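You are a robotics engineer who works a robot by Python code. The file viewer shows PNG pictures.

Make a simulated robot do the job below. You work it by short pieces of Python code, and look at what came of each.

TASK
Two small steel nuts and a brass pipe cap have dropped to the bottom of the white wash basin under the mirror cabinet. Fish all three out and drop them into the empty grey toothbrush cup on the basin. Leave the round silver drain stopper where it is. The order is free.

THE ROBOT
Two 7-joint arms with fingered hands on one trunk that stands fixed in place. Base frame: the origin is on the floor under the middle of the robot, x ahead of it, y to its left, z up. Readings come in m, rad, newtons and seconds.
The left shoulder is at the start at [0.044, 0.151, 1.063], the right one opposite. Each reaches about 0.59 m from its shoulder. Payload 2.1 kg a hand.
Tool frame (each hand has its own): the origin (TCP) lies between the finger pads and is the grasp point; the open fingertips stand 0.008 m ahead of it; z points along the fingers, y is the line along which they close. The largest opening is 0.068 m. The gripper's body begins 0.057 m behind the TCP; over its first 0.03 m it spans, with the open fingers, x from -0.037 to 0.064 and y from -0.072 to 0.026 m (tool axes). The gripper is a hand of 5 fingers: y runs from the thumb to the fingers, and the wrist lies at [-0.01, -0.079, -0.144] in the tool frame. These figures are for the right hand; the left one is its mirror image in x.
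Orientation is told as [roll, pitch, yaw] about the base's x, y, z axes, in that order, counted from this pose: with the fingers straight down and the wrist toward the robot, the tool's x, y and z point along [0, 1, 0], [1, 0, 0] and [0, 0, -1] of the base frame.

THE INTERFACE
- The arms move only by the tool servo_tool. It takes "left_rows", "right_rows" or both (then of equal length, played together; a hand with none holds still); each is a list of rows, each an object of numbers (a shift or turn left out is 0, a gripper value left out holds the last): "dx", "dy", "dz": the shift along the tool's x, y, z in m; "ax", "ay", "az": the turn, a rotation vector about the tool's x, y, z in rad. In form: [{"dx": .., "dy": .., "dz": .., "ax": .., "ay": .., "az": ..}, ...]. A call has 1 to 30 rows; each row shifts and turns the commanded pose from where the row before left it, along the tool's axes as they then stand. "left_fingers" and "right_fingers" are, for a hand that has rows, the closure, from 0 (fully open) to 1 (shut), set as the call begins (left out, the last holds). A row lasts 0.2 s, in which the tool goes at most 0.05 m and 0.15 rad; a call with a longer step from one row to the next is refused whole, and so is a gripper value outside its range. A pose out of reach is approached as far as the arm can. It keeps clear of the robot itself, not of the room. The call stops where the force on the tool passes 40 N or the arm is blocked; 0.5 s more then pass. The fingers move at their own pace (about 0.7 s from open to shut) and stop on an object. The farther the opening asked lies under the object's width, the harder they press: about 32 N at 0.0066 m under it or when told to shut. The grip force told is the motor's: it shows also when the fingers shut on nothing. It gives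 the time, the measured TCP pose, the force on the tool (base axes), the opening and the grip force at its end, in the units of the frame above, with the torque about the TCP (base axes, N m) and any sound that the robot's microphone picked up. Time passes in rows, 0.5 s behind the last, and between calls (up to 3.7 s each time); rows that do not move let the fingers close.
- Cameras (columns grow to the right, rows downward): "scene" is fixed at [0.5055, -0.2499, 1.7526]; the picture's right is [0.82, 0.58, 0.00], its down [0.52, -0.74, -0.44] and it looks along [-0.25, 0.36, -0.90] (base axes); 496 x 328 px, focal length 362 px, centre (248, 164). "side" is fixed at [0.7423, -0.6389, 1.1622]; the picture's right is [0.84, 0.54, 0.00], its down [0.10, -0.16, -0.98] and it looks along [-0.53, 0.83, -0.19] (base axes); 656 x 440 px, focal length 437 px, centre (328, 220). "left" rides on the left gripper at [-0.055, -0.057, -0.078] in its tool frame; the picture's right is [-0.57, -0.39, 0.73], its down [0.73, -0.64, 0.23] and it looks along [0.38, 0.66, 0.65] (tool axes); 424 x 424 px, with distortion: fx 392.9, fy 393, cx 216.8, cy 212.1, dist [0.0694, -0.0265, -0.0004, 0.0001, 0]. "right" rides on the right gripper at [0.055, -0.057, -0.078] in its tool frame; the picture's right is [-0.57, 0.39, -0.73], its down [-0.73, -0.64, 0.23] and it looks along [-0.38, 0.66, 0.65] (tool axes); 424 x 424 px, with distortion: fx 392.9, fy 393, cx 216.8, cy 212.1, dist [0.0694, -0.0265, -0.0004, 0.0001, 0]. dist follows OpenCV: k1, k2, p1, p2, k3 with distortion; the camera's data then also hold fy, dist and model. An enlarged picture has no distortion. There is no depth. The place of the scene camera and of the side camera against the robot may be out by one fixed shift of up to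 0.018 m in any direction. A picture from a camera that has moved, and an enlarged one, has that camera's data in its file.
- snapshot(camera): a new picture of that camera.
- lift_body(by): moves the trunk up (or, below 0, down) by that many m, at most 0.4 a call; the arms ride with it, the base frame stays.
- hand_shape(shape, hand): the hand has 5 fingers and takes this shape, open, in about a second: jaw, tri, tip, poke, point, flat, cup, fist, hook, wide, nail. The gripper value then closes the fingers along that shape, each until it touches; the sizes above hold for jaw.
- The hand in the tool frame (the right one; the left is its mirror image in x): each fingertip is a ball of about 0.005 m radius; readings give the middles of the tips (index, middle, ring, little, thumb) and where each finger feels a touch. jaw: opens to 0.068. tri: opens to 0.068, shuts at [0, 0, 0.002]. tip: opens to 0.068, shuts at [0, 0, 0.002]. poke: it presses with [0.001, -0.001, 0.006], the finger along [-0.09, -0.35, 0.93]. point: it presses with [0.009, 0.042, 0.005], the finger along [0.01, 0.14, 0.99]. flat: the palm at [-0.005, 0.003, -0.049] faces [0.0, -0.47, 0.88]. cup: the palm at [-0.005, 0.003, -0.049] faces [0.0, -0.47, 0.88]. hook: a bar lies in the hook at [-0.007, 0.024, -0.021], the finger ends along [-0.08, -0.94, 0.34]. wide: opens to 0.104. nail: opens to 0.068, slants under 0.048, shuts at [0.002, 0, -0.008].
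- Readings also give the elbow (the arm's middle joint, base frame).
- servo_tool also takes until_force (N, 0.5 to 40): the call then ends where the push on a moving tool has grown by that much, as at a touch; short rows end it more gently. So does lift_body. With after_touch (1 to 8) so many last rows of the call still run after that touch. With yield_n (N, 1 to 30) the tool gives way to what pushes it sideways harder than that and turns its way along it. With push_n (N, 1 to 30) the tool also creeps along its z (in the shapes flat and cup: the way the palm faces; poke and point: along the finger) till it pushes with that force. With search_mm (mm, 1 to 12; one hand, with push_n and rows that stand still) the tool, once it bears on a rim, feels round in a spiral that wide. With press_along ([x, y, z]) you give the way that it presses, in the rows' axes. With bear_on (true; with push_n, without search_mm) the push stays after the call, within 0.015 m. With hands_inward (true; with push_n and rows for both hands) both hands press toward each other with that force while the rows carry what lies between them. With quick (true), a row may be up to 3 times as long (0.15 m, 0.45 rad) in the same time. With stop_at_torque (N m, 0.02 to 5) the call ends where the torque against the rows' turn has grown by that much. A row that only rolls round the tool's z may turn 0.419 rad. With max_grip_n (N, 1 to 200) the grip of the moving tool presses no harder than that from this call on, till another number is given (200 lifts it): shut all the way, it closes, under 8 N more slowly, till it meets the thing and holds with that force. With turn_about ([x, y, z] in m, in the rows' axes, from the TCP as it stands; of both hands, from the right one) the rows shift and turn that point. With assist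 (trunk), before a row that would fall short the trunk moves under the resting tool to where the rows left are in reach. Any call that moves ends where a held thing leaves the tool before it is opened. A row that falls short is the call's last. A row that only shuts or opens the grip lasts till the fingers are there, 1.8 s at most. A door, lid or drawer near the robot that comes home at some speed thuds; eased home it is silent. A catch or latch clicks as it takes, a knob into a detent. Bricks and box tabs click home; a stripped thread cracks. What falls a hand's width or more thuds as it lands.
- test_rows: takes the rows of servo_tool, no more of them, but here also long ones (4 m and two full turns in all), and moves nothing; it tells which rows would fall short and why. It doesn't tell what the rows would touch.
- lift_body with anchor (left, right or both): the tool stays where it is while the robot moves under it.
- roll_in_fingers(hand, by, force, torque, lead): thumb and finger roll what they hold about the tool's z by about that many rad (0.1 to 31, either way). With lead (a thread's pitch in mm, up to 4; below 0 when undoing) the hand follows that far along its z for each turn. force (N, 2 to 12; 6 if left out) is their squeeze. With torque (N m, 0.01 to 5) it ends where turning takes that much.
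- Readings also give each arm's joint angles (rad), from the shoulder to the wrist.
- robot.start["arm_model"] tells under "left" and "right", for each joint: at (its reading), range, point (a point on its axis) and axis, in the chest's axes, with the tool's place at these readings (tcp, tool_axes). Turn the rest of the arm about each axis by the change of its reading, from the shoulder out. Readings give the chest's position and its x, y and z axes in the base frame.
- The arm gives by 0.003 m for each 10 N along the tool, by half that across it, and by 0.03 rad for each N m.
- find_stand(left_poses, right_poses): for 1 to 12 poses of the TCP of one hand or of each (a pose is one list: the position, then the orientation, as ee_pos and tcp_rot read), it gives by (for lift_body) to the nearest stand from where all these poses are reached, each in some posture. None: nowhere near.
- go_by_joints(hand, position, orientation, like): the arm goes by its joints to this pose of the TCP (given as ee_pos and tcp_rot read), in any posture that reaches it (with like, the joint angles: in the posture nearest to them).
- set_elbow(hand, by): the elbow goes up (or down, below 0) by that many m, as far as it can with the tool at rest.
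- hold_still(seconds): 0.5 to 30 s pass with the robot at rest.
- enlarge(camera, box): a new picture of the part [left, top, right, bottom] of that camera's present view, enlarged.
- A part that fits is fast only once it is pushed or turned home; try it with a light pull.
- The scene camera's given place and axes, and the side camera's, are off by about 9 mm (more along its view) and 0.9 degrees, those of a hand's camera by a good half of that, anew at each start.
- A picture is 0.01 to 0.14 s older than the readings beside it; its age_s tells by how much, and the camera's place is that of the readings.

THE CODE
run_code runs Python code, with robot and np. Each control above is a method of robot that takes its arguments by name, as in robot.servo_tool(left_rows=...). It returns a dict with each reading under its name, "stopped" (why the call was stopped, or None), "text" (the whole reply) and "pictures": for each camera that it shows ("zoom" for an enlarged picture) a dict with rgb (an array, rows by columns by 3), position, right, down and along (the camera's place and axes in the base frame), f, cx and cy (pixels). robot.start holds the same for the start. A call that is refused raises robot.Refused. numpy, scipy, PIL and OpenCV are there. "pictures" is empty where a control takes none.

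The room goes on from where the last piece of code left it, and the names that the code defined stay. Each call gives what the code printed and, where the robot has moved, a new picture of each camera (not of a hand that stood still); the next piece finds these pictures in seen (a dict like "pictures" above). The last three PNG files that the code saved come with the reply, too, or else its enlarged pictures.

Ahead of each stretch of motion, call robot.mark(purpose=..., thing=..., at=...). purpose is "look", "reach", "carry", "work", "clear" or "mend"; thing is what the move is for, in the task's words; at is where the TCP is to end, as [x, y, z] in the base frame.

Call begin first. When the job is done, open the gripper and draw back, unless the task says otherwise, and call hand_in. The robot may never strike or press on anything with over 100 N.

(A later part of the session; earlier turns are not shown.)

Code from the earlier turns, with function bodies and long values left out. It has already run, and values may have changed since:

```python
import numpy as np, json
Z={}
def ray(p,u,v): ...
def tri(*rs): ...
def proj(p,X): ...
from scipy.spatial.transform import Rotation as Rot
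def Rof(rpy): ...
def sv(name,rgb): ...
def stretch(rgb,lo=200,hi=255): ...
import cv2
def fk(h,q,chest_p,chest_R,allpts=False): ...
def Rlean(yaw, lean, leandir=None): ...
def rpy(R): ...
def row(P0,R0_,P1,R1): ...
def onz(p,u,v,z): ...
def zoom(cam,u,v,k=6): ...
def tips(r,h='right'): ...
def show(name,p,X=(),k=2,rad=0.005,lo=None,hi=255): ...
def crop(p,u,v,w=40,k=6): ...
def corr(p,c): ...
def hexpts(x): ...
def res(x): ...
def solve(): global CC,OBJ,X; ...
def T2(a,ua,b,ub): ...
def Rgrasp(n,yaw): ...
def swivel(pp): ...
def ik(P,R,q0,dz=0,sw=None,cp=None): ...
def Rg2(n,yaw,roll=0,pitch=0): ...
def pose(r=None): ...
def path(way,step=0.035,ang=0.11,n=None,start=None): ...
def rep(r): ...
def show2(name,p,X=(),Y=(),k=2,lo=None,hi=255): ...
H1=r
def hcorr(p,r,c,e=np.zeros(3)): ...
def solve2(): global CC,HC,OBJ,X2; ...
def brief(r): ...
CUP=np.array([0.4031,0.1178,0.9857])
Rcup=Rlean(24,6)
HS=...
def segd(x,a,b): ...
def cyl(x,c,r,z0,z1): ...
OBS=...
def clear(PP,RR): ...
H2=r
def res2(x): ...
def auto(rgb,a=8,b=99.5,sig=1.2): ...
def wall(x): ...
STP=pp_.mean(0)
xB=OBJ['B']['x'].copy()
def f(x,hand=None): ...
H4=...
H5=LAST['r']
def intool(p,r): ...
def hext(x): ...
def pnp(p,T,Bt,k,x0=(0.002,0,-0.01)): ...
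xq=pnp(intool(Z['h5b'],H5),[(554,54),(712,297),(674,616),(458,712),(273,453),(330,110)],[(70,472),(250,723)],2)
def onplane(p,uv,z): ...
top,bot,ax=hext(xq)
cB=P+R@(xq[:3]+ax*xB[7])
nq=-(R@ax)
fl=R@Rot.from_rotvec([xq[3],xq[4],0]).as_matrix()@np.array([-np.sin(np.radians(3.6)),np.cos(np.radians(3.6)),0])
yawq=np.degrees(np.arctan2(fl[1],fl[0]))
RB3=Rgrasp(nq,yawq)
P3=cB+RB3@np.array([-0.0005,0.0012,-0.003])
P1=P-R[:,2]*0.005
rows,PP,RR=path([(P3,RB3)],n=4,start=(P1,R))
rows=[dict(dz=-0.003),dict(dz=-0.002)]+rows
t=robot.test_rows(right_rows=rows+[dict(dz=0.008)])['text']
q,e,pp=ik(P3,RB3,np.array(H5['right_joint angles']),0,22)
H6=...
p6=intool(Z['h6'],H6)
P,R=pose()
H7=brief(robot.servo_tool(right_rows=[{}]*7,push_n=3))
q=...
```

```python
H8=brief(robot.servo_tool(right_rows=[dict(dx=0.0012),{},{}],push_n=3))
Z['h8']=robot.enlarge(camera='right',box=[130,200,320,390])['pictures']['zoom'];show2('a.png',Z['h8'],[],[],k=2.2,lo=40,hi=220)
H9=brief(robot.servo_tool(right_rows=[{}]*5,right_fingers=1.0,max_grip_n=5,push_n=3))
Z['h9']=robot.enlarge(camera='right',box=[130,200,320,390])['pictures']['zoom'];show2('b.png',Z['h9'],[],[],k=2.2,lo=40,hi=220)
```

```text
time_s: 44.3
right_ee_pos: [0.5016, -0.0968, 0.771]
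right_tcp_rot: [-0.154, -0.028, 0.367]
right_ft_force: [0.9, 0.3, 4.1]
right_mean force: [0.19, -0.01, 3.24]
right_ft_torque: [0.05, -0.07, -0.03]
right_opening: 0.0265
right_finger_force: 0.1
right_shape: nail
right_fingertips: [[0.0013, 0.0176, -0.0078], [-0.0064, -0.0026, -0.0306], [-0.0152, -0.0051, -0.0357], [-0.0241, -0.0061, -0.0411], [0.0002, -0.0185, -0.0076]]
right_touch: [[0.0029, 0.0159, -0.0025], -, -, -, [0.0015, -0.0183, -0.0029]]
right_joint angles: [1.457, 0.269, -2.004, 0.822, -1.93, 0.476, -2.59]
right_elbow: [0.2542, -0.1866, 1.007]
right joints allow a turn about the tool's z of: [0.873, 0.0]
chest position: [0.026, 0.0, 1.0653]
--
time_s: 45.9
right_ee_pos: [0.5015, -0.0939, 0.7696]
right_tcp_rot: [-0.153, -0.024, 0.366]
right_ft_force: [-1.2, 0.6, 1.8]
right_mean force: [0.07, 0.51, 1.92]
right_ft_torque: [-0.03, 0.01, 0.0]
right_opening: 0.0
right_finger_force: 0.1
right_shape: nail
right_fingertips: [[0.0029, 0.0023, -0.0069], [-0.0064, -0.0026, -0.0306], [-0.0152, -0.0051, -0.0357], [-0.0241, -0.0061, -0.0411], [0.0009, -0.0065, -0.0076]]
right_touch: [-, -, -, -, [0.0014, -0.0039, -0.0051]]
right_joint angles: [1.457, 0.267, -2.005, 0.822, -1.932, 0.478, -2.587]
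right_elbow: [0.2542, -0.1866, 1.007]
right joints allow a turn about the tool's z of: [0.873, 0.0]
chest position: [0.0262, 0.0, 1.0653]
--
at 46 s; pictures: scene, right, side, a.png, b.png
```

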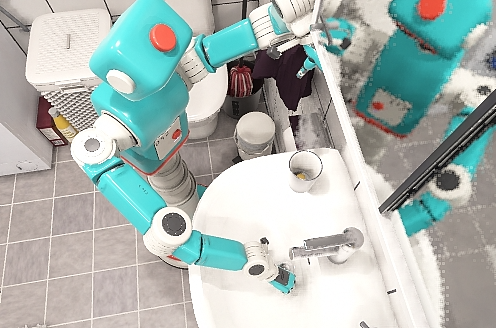

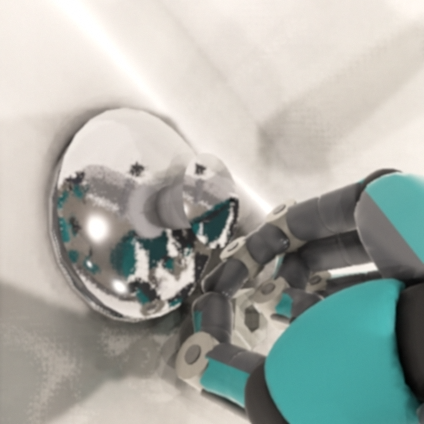

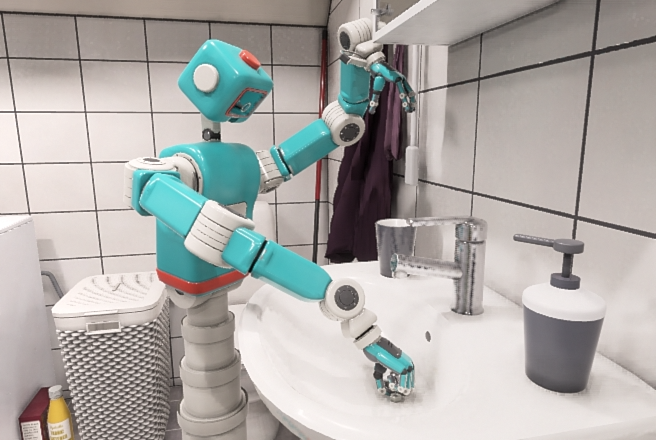

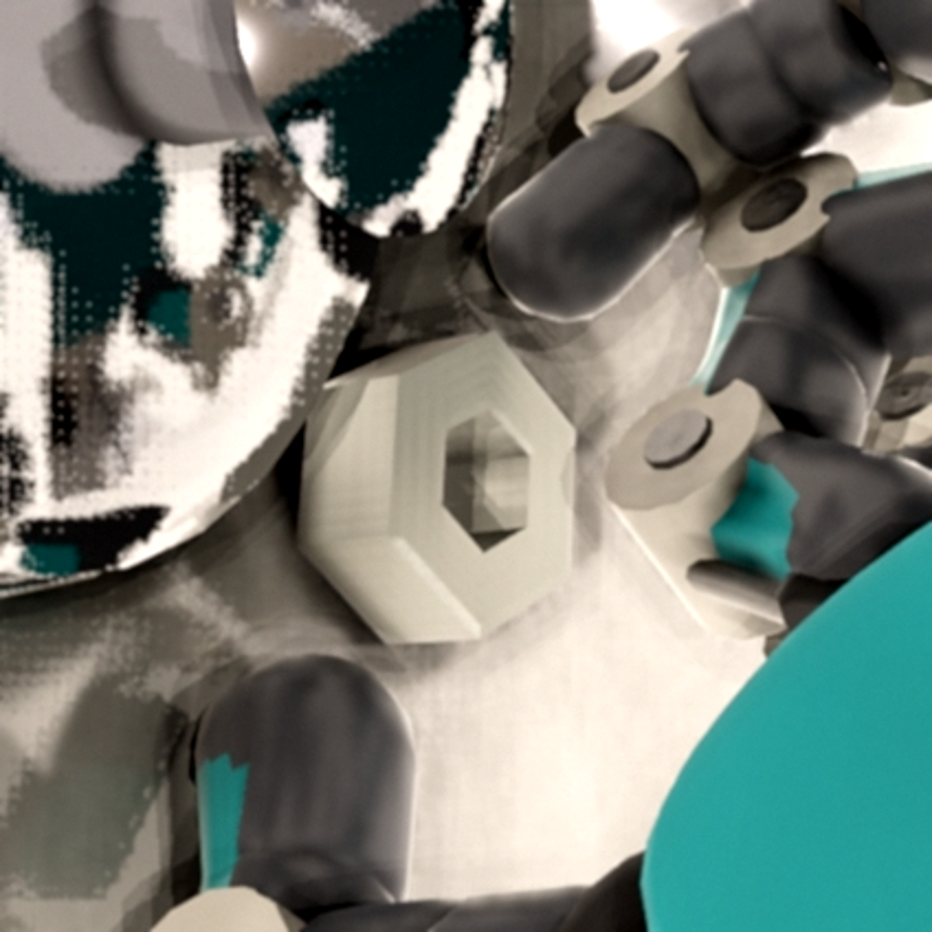

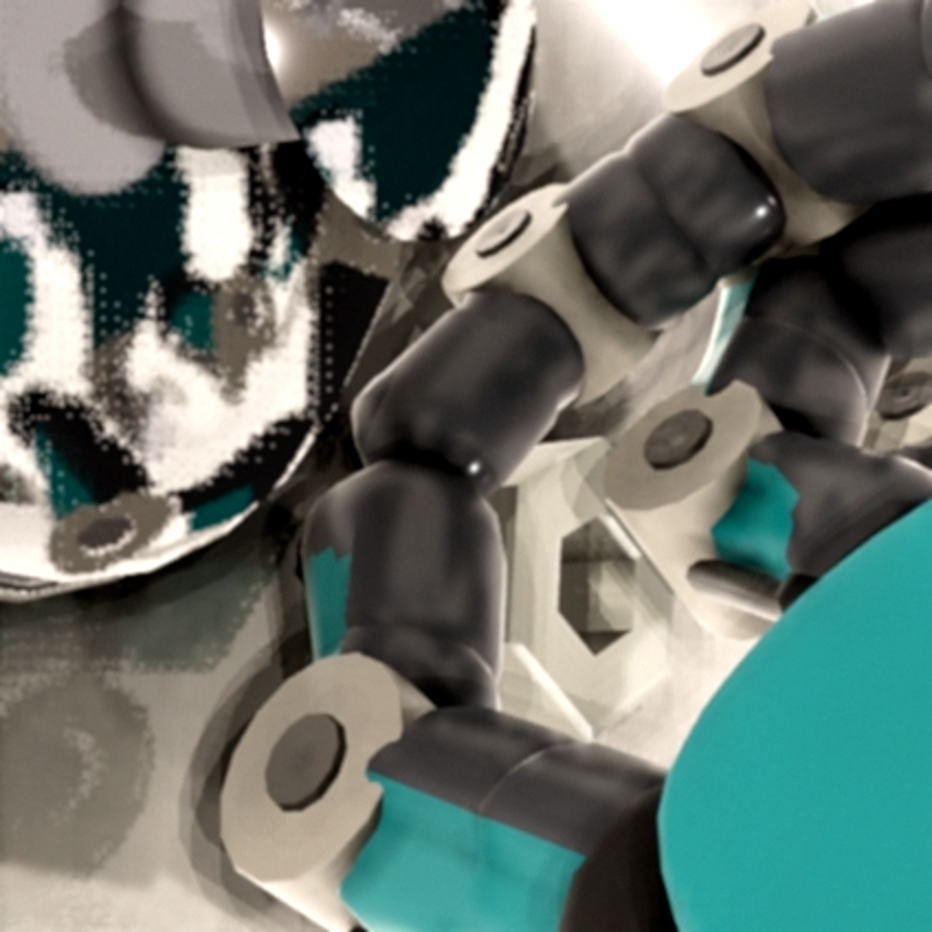

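```python
p9=intool(Z['h9'],H9);c9=onplane(p9,np.array([599,585])/2.2,-0.0095);print('nut top in tool',c9)
P,R=pose(H9);cB=P+R@(c9+[0,0,0.0068]);print(cB,np.linalg.norm((cB-STP)[:2]))
d=np.array([c9[0]+0.001,c9[1]-0.002,-0.034])
rows=[dict(dz=-0.008),dict(dx=float(d[0]*.35),dy=float(d[1]*.35),dz=-0.013),dict(dx=float(d[0]*.45),dy=float(d[1]*.45),dz=-0.009),dict(dx=float(d[0]*.2),dy=float(d[1]*.2),dz=-0.004)]
Pe=P+R@d;clear([Pe],[R]);print('open tips to wall',[round(wall(Pe+R@np.array(c))-0.006,3) for c in [(0.006,0.04,0.002),(-0.006,0.042,0.002),(-0.006,0.042,-0.02),(-0.018,0.04,0)]])
robot.mark(purpose='mend',thing='steel nut (the far one, slipped out of the pinch)',at=[float(v) for v in Pe])
brief(robot.servo_tool(right_rows=rows))
H10=brief(robot.hand_shape(shape='tri',hand='right'))
Z['h10']=robot.snapshot(camera='right')['pictures']['right'];show2('a.png',Z['h10'],[],[],k=2)
Z['h10s']=zoom('side',398,375,5.5);show2('b.png',corr(Z['h10s'],CC['side']),tips(H10),[cB],k=1.5)
```

```text
nut top in tool [-0.0109  0.0007 -0.0095]
[ 0.5057 -0.1033  0.7739] 0.043423220899384066
spout [0.025] sphere 0
lever [0.074] sphere 0
cup [0.112] sphere 8
stopper [0.022] sphere 10
wall [0.021] sphere 4
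open tips to wall [np.float64(0.011), np.float64(0.011), np.float64(0.015), np.float64(0.014)]
time_s: 47.2
right_ee_pos: [0.5016, -0.0989, 0.8047]
right_tcp_rot: [-0.155, -0.026, 0.365]
right_ft_force: [0.4, 1.3, -0.2]
right_ft_torque: [0.04, -0.01, 0.03]
right_opening: 0.0
right_finger_force: 5.1
right_shape: nail
right_fingertips: [[0.0027, 0.0019, -0.0072], [-0.005, -0.0017, -0.0367], [-0.016, -0.0043, -0.0422], [-0.0244, -0.0052, -0.0463], [0.0003, -0.0049, -0.0081]]
right_joint angles: [1.571, 0.358, -2.002, 1.007, -1.957, 0.56, -2.531]
right_elbow: [0.2531, -0.2076, 1.0312]
right joints allow a turn about the tool's z of: [1.047, 0.0]
chest position: [0.0264, -0.0002, 1.0653]
--
time_s: 48.1
right_ee_pos: [0.5015, -0.0989, 0.8044]
right_tcp_rot: [-0.152, -0.025, 0.364]
right_ft_force: [0.2, -0.2, -0.1]
right_ft_torque: [-0.02, -0.02, 0.03]
right_opening: 0.059
right_finger_force: 0.1
right_shape: tri
right_fingertips: [[0.0059, 0.0381, 0.0022], [-0.006, 0.0326, 0.0031], [-0.017, -0.0055, -0.038], [-0.0232, -0.0067, -0.0431], [-0.0005, -0.0356, 0.0018]]
right_joint angles: [1.571, 0.358, -2.002, 1.007, -1.957, 0.56, -2.531]
right_elbow: [0.2531, -0.2076, 1.0312]
chest position: [0.0264, -0.0002, 1.0653]
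--
at 48 s; pictures: scene, right, side, a.png, b.png
```

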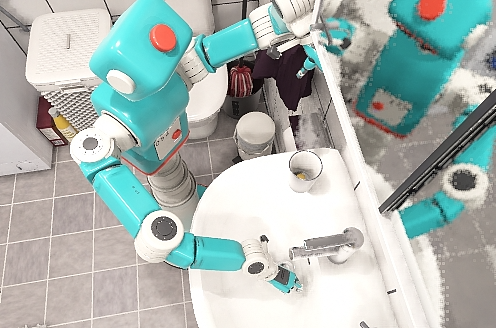

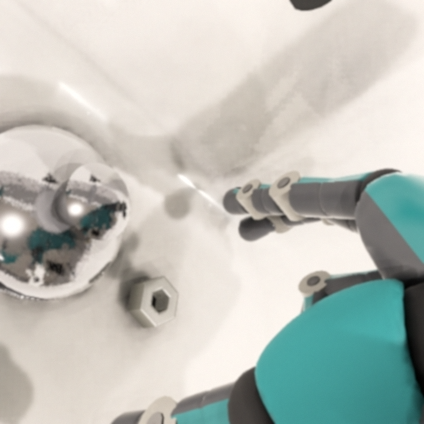

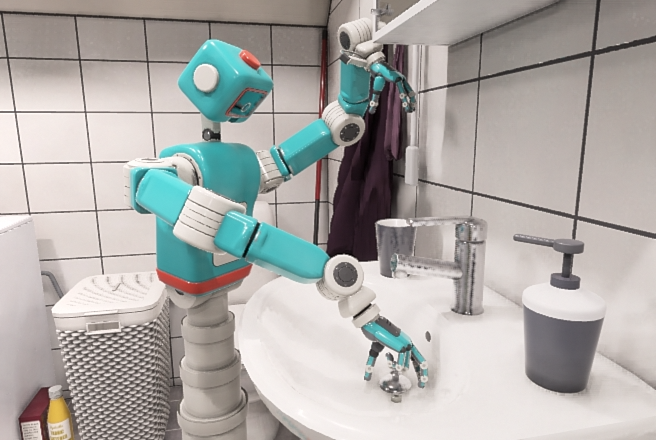

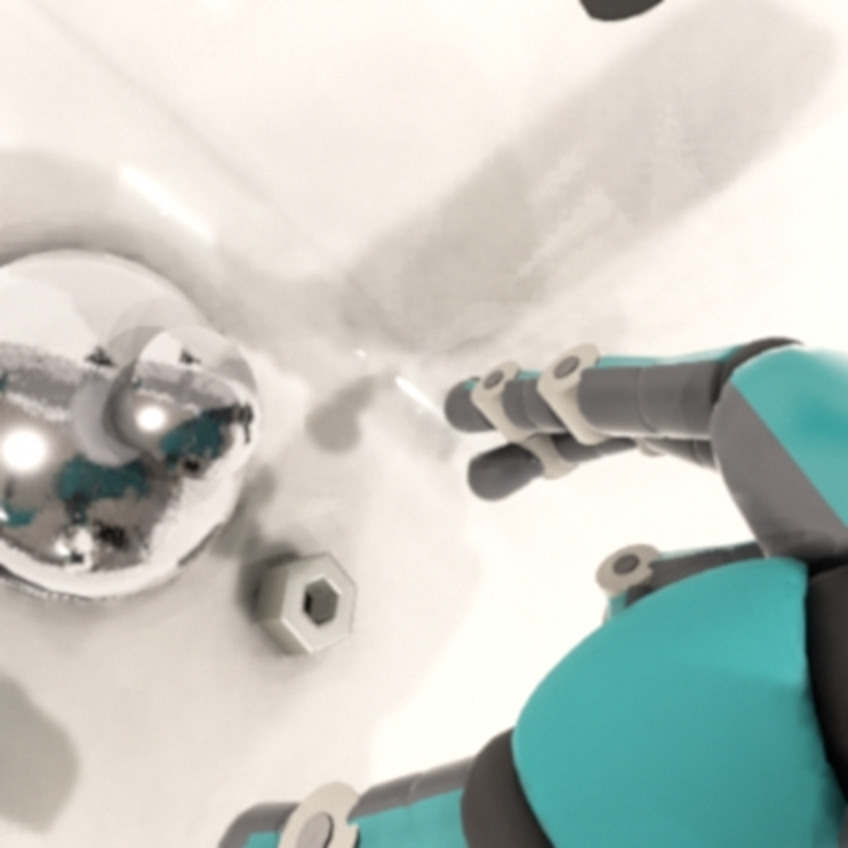

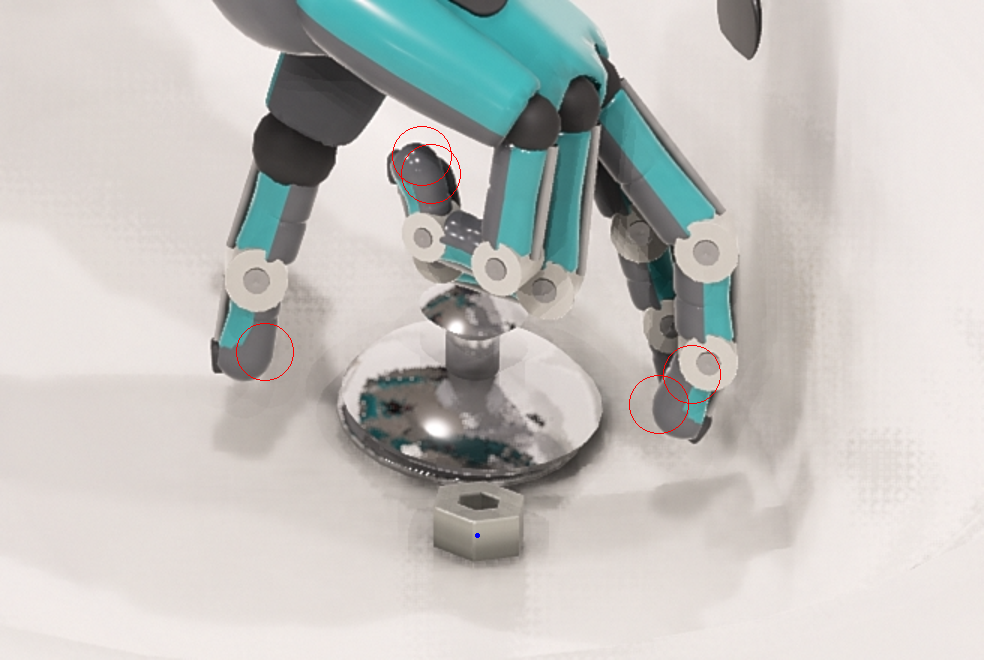

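```python
Z['h10b']=zoom('right',154,302,5);show2('a.png',Z['h10b'],[],[],k=2,lo=50,hi=240)
```

```text
at 48 s; pictures: a.png
```

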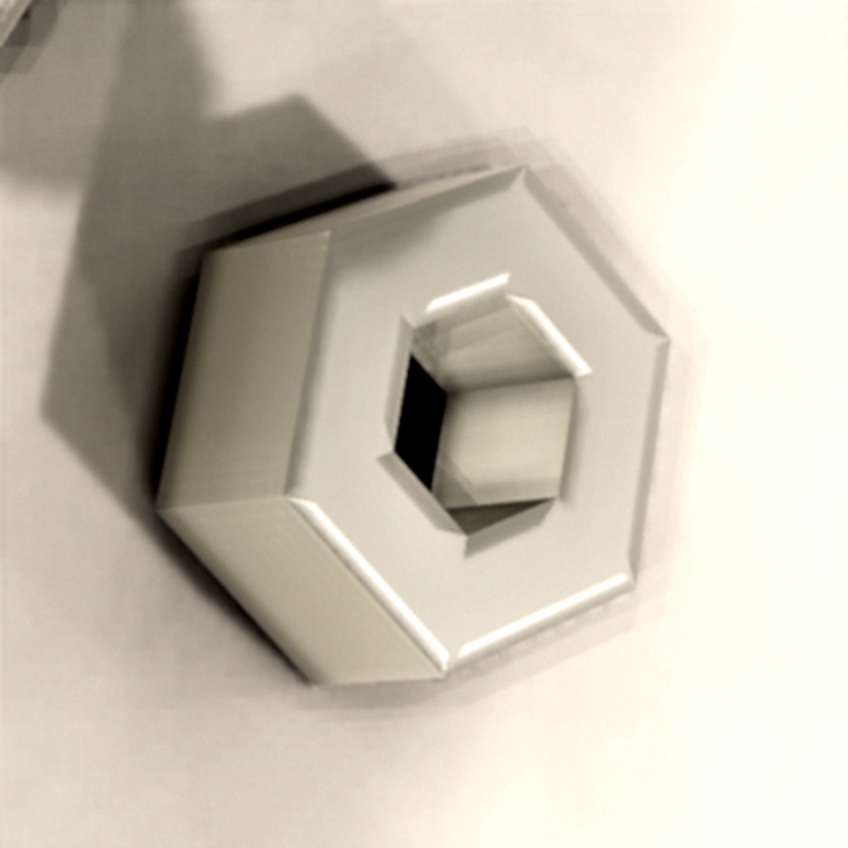

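```python
def fixcam(p):
    o=dict(p);ref=[intool(Z[k],r) for k,r in [('h7',H7),('h5b',H5),('h4b',H4),('h2a',H2),('h1r',H1),('h6',H6)]]
    for k in ['position','right','down','along']: o[k]=np.mean([q[k] for q in ref],0)
    return o
x10=pnp(fixcam(Z['h10b']),[(525,165),(671,338),(635,587),(445,678),(284,494),(330,230)],[(205,252),(160,510),(312,686)],2,(0,0,0.025))
P,R=pose(H10);print('by readings',R.T@(cB-P))
top,bot,ax=hext(x10);b10=bot.mean(0);print('bottom',b10)
d=np.array([b10[0]-0.0002,b10[1]+0.0003,b10[2]-0.0075-0.002]);print(d)
rot=np.array([x10[3],x10[4],0])*0.7;print(rot)
if np.linalg.norm(d[:2])<0.006 and 0.015<d[2]<0.03:
    rows=[dict(dx=float(d[0]*a),dy=float(d[1]*a),dz=float(d[2]*b),ax=float(rot[0]*a),ay=float(rot[1]*a)) for a,b in [(0.2,0.1),(0.4,0.25),(0.3,0.3),(0.1,0.23),(0,0.12)]]
    robot.mark(purpose='reach',thing='steel nut (the far one)',at=[float(v) for v in P+R@d])
    brief(robot.servo_tool(right_rows=rows,right_fingers=0.64))
    H11=brief(robot.servo_tool(right_rows=[{}]*5,push_n=3))
    Z['h11']=robot.enlarge(camera='right',box=[110,200,300,390])['pictures']['zoom'];show2('a.png',Z['h11'],[],[],k=2.2,lo=40,hi=220)
    Z['h11s']=zoom('side',398,385);show2('b.png',corr(Z['h11s'],CC['side']),[],[],k=1.5)
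```

```text
top [-0.0014  0.0029  0.0242] mid [-0.0013  0.0029  0.0276] axis [0.004 0.    1.   ] corner angle from tool x 3.2 rms 1.5
by readings [-0.001   0.0016  0.031 ]
bottom [-0.0013  0.0029  0.0309]
[-0.0015  0.0032  0.0214]
[-0.      0.0028  0.    ]
time_s: 49.8
right_ee_pos: [0.5082, -0.1023, 0.7836]
right_tcp_rot: [-0.152, -0.025, 0.364]
right_ft_force: [-0.6, 0.8, 0.2]
right_ft_torque: [-0.01, -0.03, -0.02]
right_opening: 0.0227
right_finger_force: 0.1
right_shape: tri
right_fingertips: [[0.0051, 0.0166, 0.0023], [-0.0062, 0.0171, 0.0028], [-0.0154, -0.0045, -0.0369], [-0.0245, -0.0046, -0.0403], [-0.0001, -0.0156, 0.0026]]
right_joint angles: [1.492, 0.302, -1.99, 0.85, -1.883, 0.499, -2.648]
right_elbow: [0.255, -0.1946, 1.0145]
right joints allow a turn about the tool's z of: [1.047, 0.0]
chest position: [0.0264, -0.0001, 1.0653]
--
time_s: 51.0
right_ee_pos: [0.5064, -0.1031, 0.7822]
right_tcp_rot: [-0.154, -0.027, 0.361]
right_ft_force: [0.1, -1.0, 3.5]
right_mean force: [-0.43, 0.03, 2.35]
right_ft_torque: [-0.01, 0.04, -0.04]
right_opening: 0.0253
right_finger_force: 0.0
right_shape: tri
right_fingertips: [[0.0058, 0.0158, 0.0021], [-0.0062, 0.0171, 0.0028], [-0.0154, -0.005, -0.037], [-0.0245, -0.0046, -0.0403], [0.0011, -0.0181, 0.0017]]
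right_touch: [[0.008, 0.0173, 0.007], -, -, -, [0.0028, -0.0195, 0.0078]]
right_joint angles: [1.485, 0.295, -1.984, 0.827, -1.869, 0.494, -2.669]
right_elbow: [0.2542, -0.1933, 1.0142]
right joints allow a turn about the tool's z of: [0.0, 0.0]
chest position: [0.0261, -0.0001, 1.0653]
--
at 51 s; pictures: scene, right, side, a.png, b.png
```

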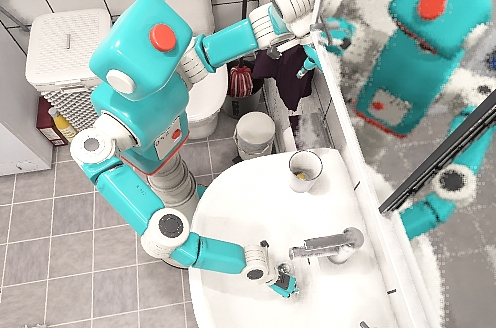

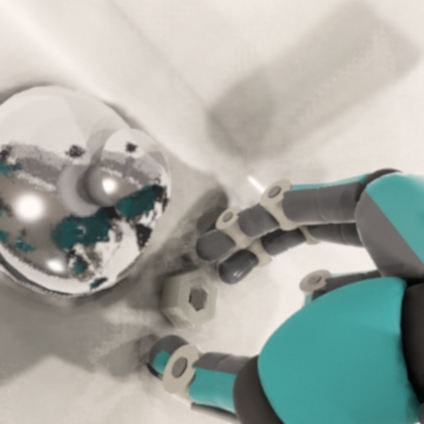

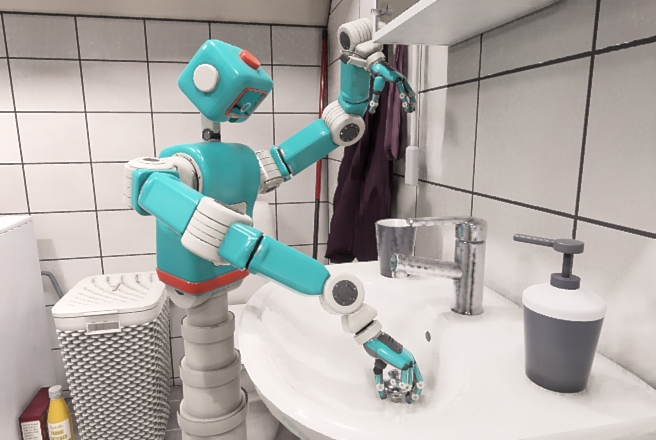

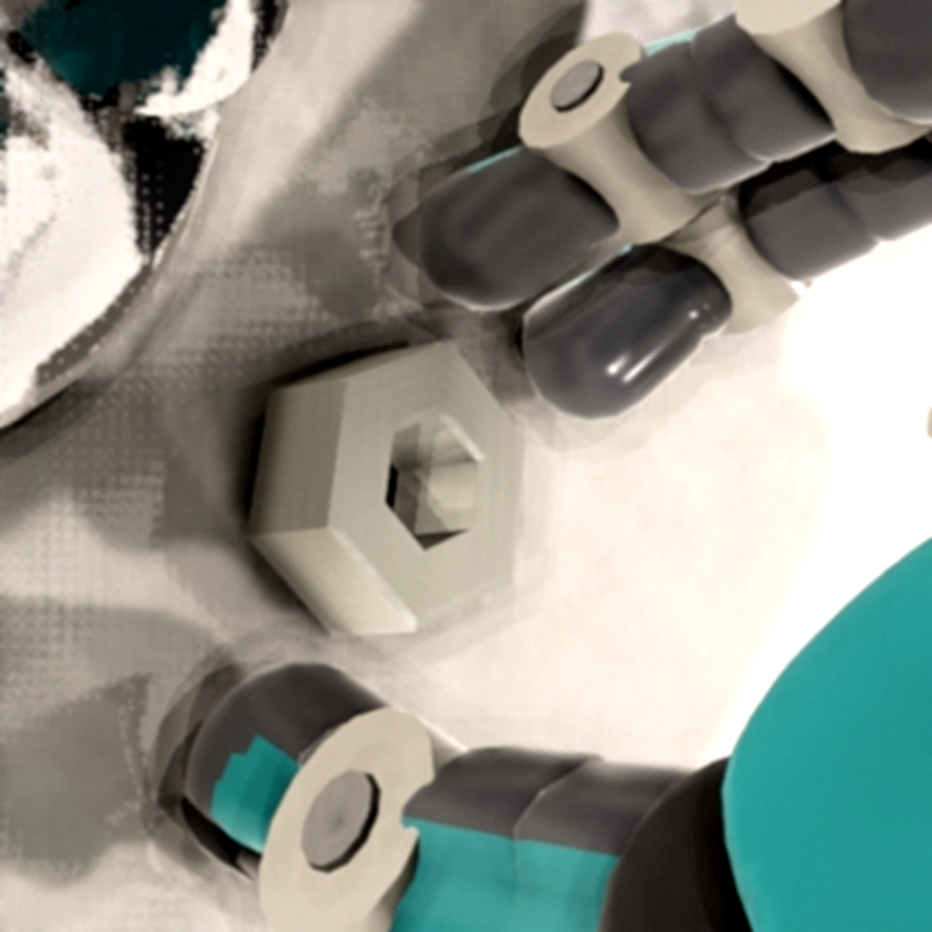

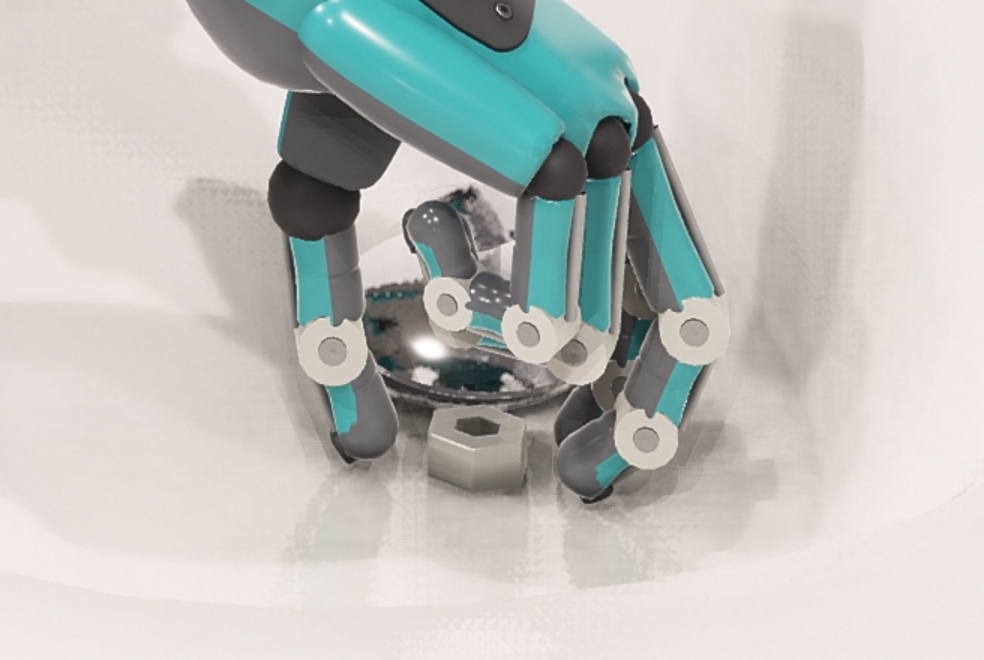

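```python
p11=fixcam(Z['h11'])
x11=pnp(p11,[(448,341),(524,440),(512,580),(417,631),(330,526),(347,378)],[(268,392),(250,534),(330,632)],2.2,(0,0,0.001))
print('index',onplane(p11,np.array([490,240])/2.2,0.002),'middle',onplane(p11,np.array([590,350])/2.2,0.0025),'thumb',onplane(p11,np.array([295,765])/2.2,0.002))
if abs(x11[0])<0.003:
    H12=brief(robot.servo_tool(right_rows=[{}]*5,right_fingers=1.0,max_grip_n=4,push_n=3))
    Z['h12']=robot.enlarge(camera='right',box=[110,200,300,390])['pictures']['zoom'];show2('a.png',Z['h12'],[],[],k=2.2,lo=40,hi=220)
    Z['h12s']=zoom('side',398,385);show2('b.png',corr(Z['h12s'],CC['side']),[],[],k=1.5)
```

```text
top [ 0.0012 -0.0002  0.0024] mid [ 0.0012 -0.0003  0.0058] axis [ 0.0133 -0.0059  0.9999] corner angle from tool x 3.0 rms 1.8
index [0.0061 0.0147 0.002 ] middle [-0.005   0.0158  0.0025] thumb [ 0.0005 -0.0186  0.002 ]
time_s: 52.6
right_ee_pos: [0.5059, -0.1029, 0.7821]
right_tcp_rot: [-0.152, -0.024, 0.364]
right_ft_force: [0.4, 1.0, 0.6]
right_mean force: [-0.57, 0.4, 2.67]
right_ft_torque: [0.01, -0.01, -0.01]
right_opening: 0.0063
right_finger_force: 3.7
right_shape: tri
right_fingertips: [[0.0059, 0.0088, 0.003], [-0.0058, 0.0051, 0.0013], [-0.0162, -0.0052, -0.039], [-0.0236, -0.0048, -0.0422], [0.0002, -0.0075, 0.003]]
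right_touch: [[0.0047, 0.0077, 0.0043], [-0.0028, 0.0032, 0.0043], -, -, [0.0005, -0.0084, 0.002]]
right_joint angles: [1.487, 0.298, -1.988, 0.838, -1.878, 0.496, -2.658]
right_elbow: [0.2547, -0.1911, 1.0093]
right joints allow a turn about the tool's z of: [0.0, 0.0]
chest position: [0.0263, 0.0, 1.0653]
--
at 53 s; pictures: scene, right, side, a.png, b.png
```

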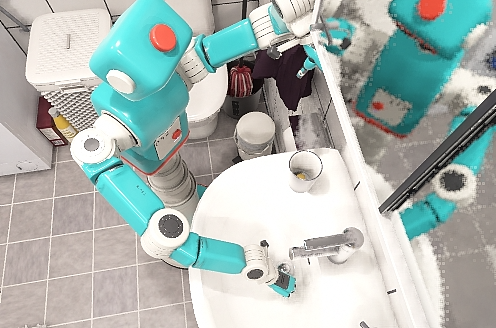

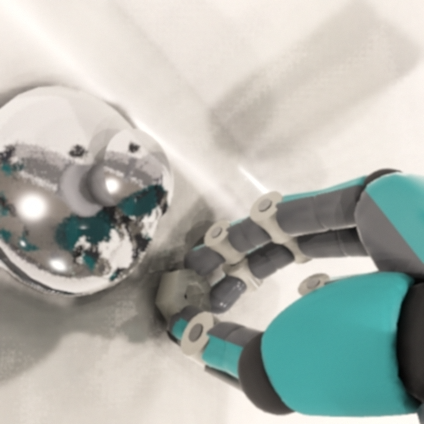

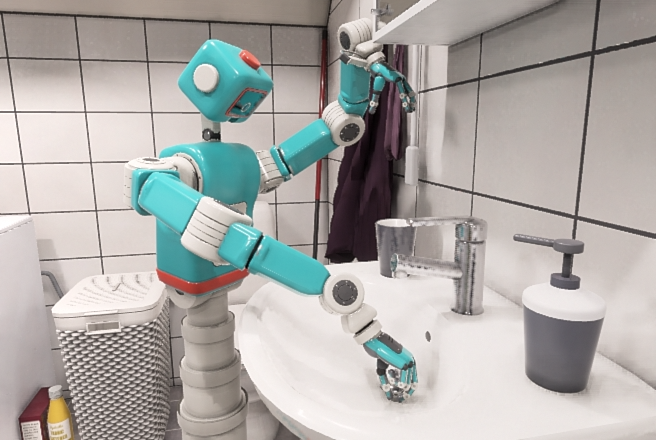

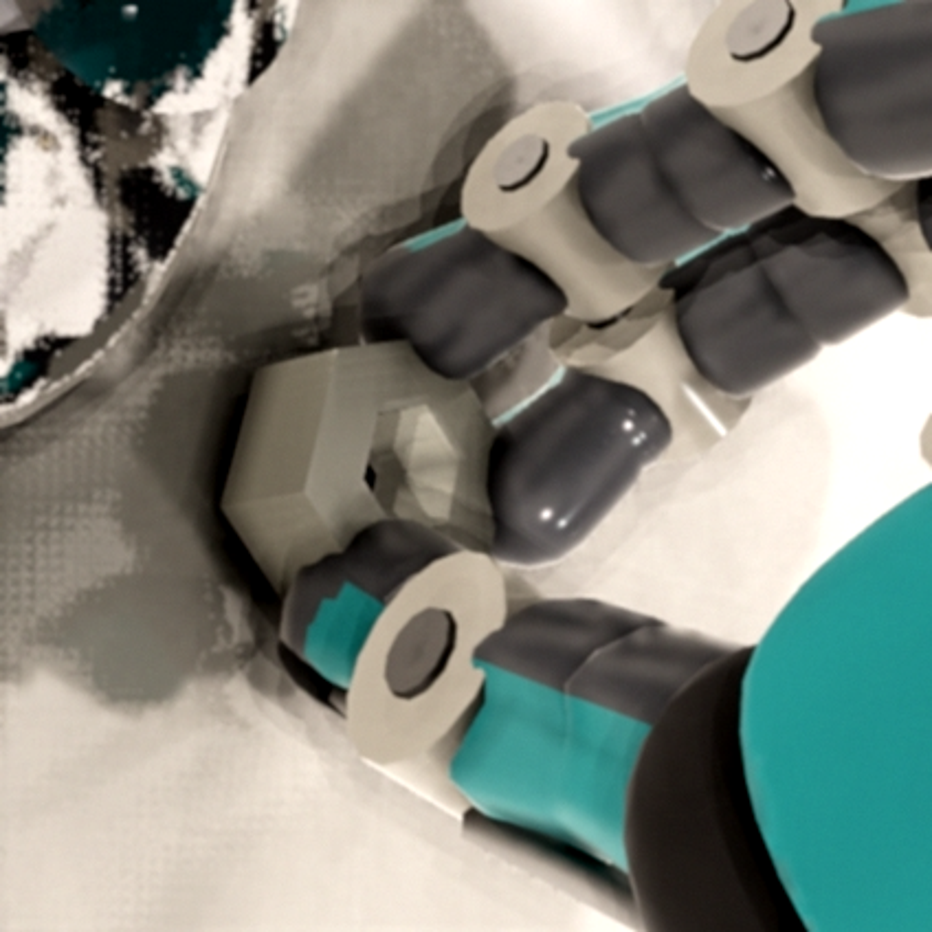

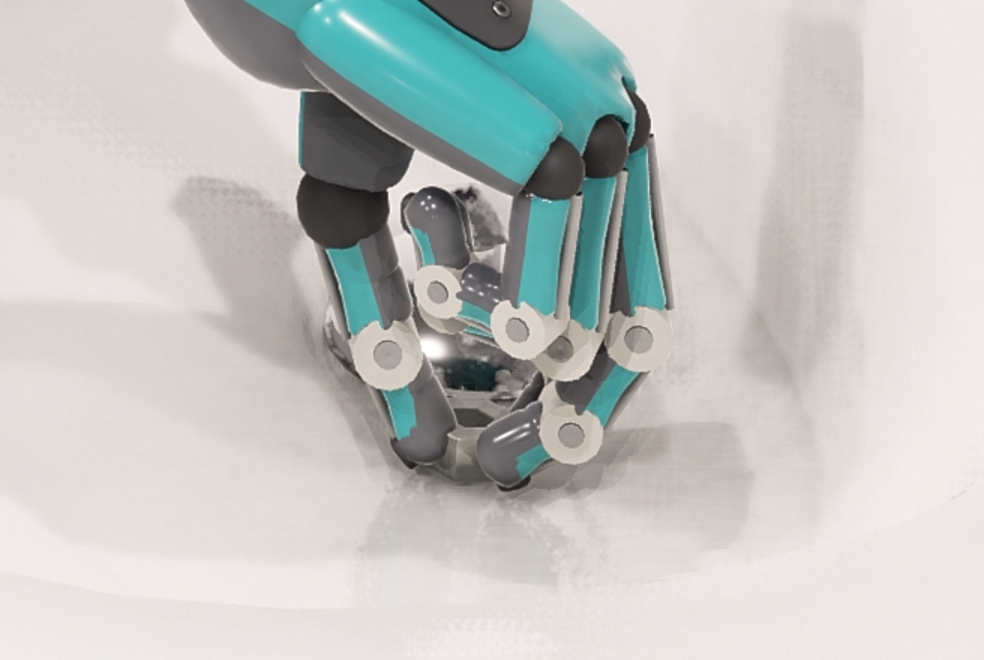

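```python
Pcup=CUP+[0,-0.001,0.010]
robot.mark(purpose='carry',thing='steel nut (the far one)',at=[float(v) for v in Pcup])
H13=brief(robot.servo_tool(right_rows=[dict(dz=-0.006),dict(dz=-0.008),dict(dz=-0.008)]))
Z['h13']=robot.enlarge(camera='right',box=[110,200,300,390])['pictures']['zoom'];show2('a.png',Z['h13'],[],[],k=2,lo=40,hi=220)
Z['h13s']=zoom('side',398,375);show2('b.png',corr(Z['h13s'],CC['side']),[],[],k=1.5)
```

```text
time_s: 53.6
right_ee_pos: [0.5046, -0.1026, 0.8038]
right_tcp_rot: [-0.152, -0.024, 0.364]
right_ft_force: [-0.9, 0.0, 0.1]
right_ft_torque: [-0.02, -0.04, -0.02]
right_opening: 0.0067
right_finger_force: 3.6
right_shape: tri
right_fingertips: [[0.0055, 0.0077, 0.0021], [-0.0066, 0.0038, 0.0005], [-0.0158, -0.0044, -0.0397], [-0.0225, -0.0047, -0.0445], [-0.0015, -0.0083, 0.0009]]
right_touch: [[0.0046, 0.0066, 0.0021], [-0.0035, 0.0024, 0.0051], -, -, [-0.0016, -0.0079, 0.0006]]
right_joint angles: [1.562, 0.347, -1.993, 0.963, -1.918, 0.553, -2.585]
right_elbow: [0.2526, -0.2036, 1.0285]
right joints allow a turn about the tool's z of: [1.047, 0.0]
chest position: [0.0264, -0.0002, 1.0653]
--
at 54 s; pictures: scene, right, side, a.png, b.png
```

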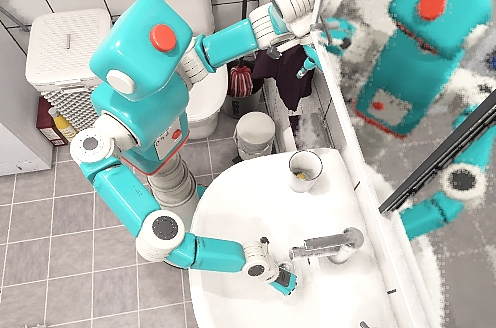

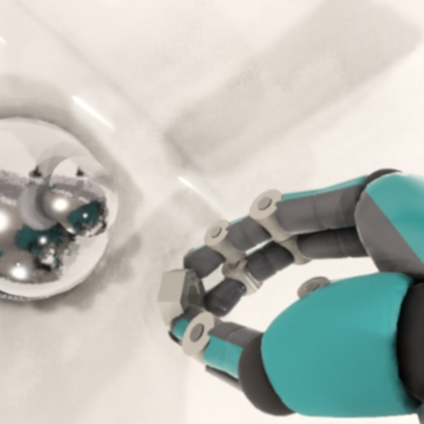

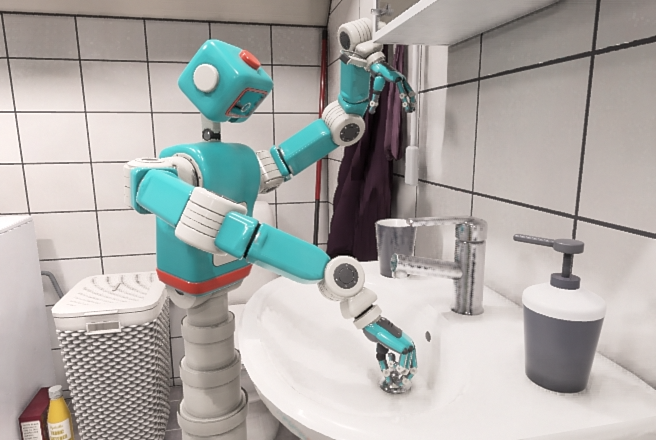

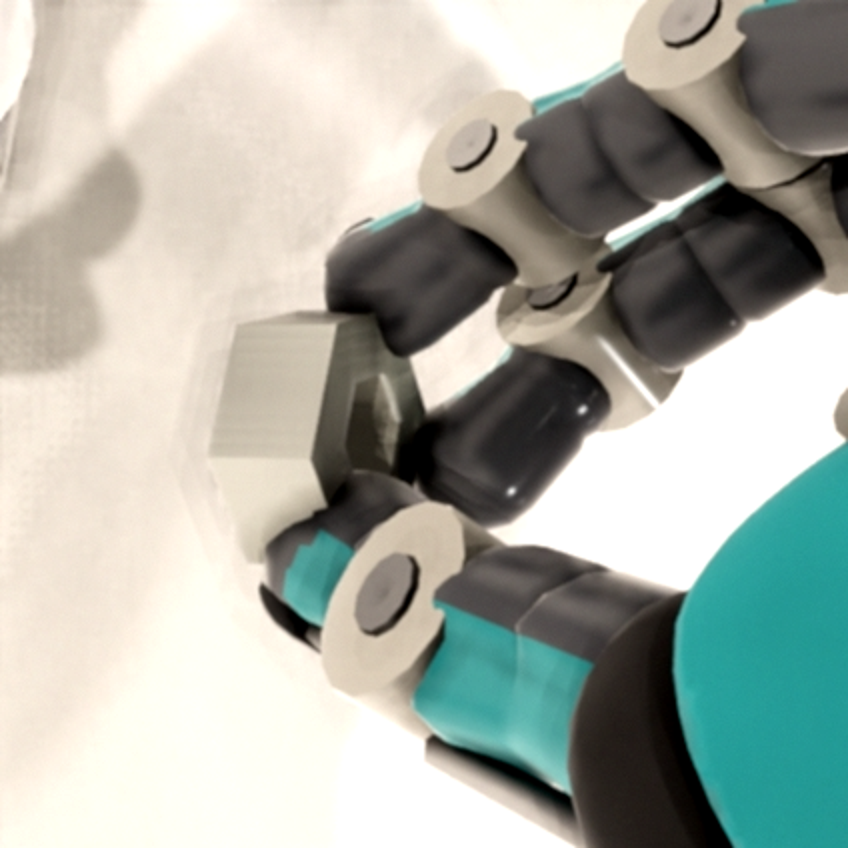

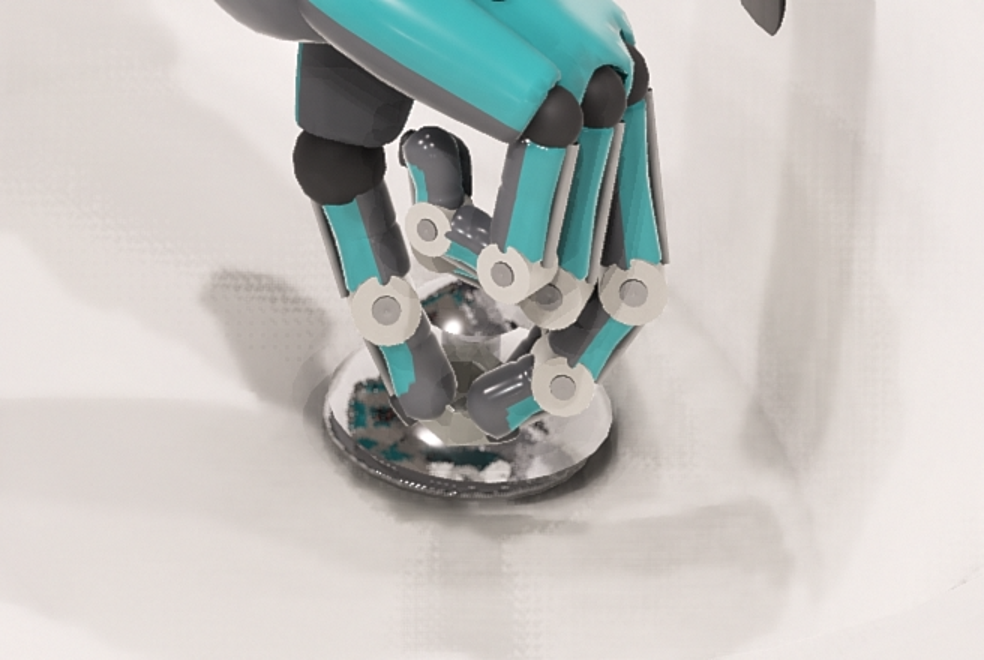

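```python
HS=HS+[((0.005,0.005,0.006),0.008),((-0.006,0.005,0.002),0.006)]
Pcup=CUP+[0,-0.001,0.008]
P,R=pose()
way=[([0.458,-0.095,0.848],Rlean(20,6)),([0.402,-0.052,0.93],Rlean(21,4)),([0.393,0.014,1.003],Rlean(22,5)),([0.400,0.08,1.024],Rcup),(Pcup+[0,-0.004,0.016],Rcup),(Pcup,Rcup)]
rows,PP,RR=path(way,step=0.027);print(len(rows));clear(PP,RR)
t=robot.test_rows(right_rows=rows)['text'];print(t)
ok=min(min(OBS[k](P_+R_@np.array(c))-r_ for c,r_ in HS for P_,R_ in zip(PP,RR)) for k in ('spout','lever'))
if 'every row' in t and ok>0.018:
    H14=brief(robot.servo_tool(right_rows=rows))
    Z['c1']=zoom('side',396,215,5)
```

```text
17
spout [0.025, 0.034, 0.039, 0.034, 0.025, 0.021, 0.026, 0.034, 0.035, 0.044, 0.06, 0.078, 0.096, 0.117, 0.134, 0.146, 0.147, 0.145] sphere 3
lever [0.074, 0.079, 0.09, 0.095, 0.087, 0.076, 0.069, 0.063, 0.059, 0.06, 0.064, 0.07, 0.081, 0.097, 0.113, 0.129, 0.135, 0.136] sphere 3
cup [0.116, 0.118, 0.12, 0.124, 0.122, 0.118, 0.113, 0.108, 0.1, 0.084, 0.071, 0.055, 0.038, 0.025, 0.025, 0.016, 0.004, -0.006] sphere 11
stopper [0.015, 0.016, 0.023, 0.041, 0.062, 0.085, 0.108, 0.13, 0.151, 0.174, 0.196, 0.216, 0.233, 0.25, 0.263, 0.269, 0.265, 0.259] sphere 11
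wall [0.02, 0.031, 0.048, 0.062, 0.077, 0.093, 0.156, 0.156, 0.156, 0.156, 0.156, 0.156, 0.156, 0.156, 0.156, 0.156, 0.156, 0.156] sphere 4
every row is in reach
right fingertips at the last pose, as now bent (base frame): [[0.409, 0.127, 0.992], [0.41, 0.115, 0.993], [0.402, 0.101, 1.033], [0.404, 0.094, 1.037], [0.397, 0.115, 0.992]]
time_s: 58.3
right_ee_pos: [0.4049, 0.1199, 0.9924]
right_tcp_rot: [0.001, -0.108, 0.415]
right_ft_force: [0.1, 0.1, -0.5]
right_ft_torque: [-0.02, 0.0, -0.02]
right_opening: 0.0066
right_finger_force: 3.9
right_shape: tri
right_fingertips: [[0.0055, 0.0077, 0.0021], [-0.0065, 0.0026, 0.001], [-0.0153, -0.0038, -0.0407], [-0.0242, -0.0038, -0.0456], [-0.0016, -0.007, 0.0001]]
right_touch: [[0.005, 0.0046, 0.0025], -, -, -, [0.0008, -0.0095, 0.006]]
right_joint angles: [1.984, -0.03, -1.669, 1.339, -1.906, 1.126, -2.046]
right_elbow: [0.2539, -0.1194, 1.1264]
right joints allow a turn about the tool's z of: [0.873, -0.524]
chest position: [0.0256, 0.0007, 1.0641]
--
at 58 s; pictures: scene, right, side, 223_zoom.png
```

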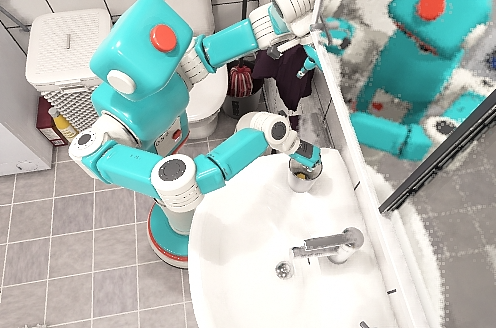

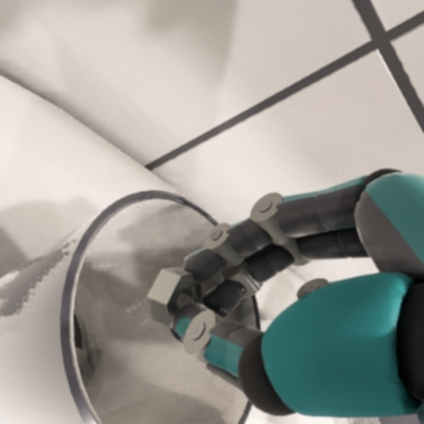

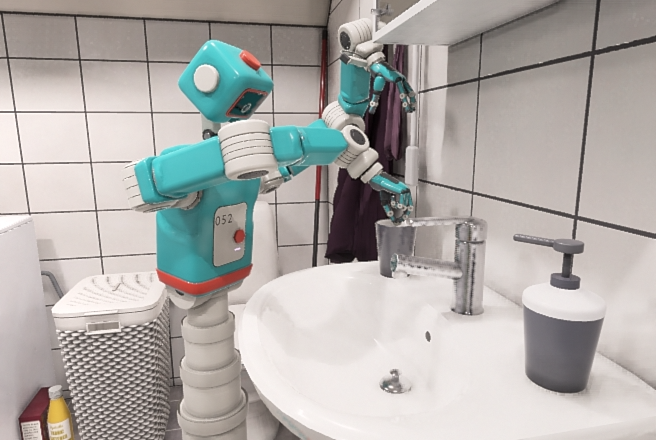

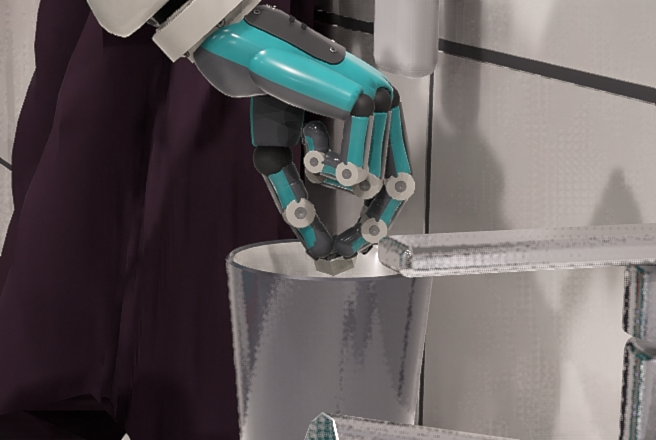

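```python
robot.mark(purpose='clear',thing='steel nut (the far one)',at=[float(v) for v in pose()[0]])
H15=brief(robot.servo_tool(right_rows=[{}]*2,right_fingers=0.58))
Z['c2']=zoom('scene',303,174,6);sv('a.png',cv2.resize(stretch(Z['c2']['rgb'],0,170).astype(np.uint8),None,fx=2,fy=2,interpolation=cv2.INTER_CUBIC))
Z['c4']=zoom('right',85,345,4);sv('b.png',cv2.resize(stretch(Z['c4']['rgb'],20,170).astype(np.uint8),None,fx=1.5,fy=1.5))
```

```text
time_s: 59.7
right_ee_pos: [0.405, 0.1201, 0.9928]
right_tcp_rot: [0.001, -0.108, 0.415]
right_ft_force: [0.7, 0.9, 0.1]
right_mean force: [-0.08, 0.18, -0.16]
right_ft_torque: [-0.02, -0.02, 0.0]
right_opening: 0.0276
right_finger_force: 0.1
right_shape: tri
right_fingertips: [[0.0055, 0.0178, 0.0031], [-0.0058, 0.0177, 0.0018], [-0.0162, -0.0054, -0.0367], [-0.0233, -0.005, -0.0414], [0.0007, -0.0199, 0.0018]]
right_joint angles: [1.984, -0.031, -1.667, 1.337, -1.904, 1.126, -2.047]
right_elbow: [0.2539, -0.1194, 1.1264]
right joints allow a turn about the tool's z of: [0.873, -0.524]
chest position: [0.0256, 0.0007, 1.0641]
--
at 60 s; pictures: scene, right, side, a.png, b.png
```

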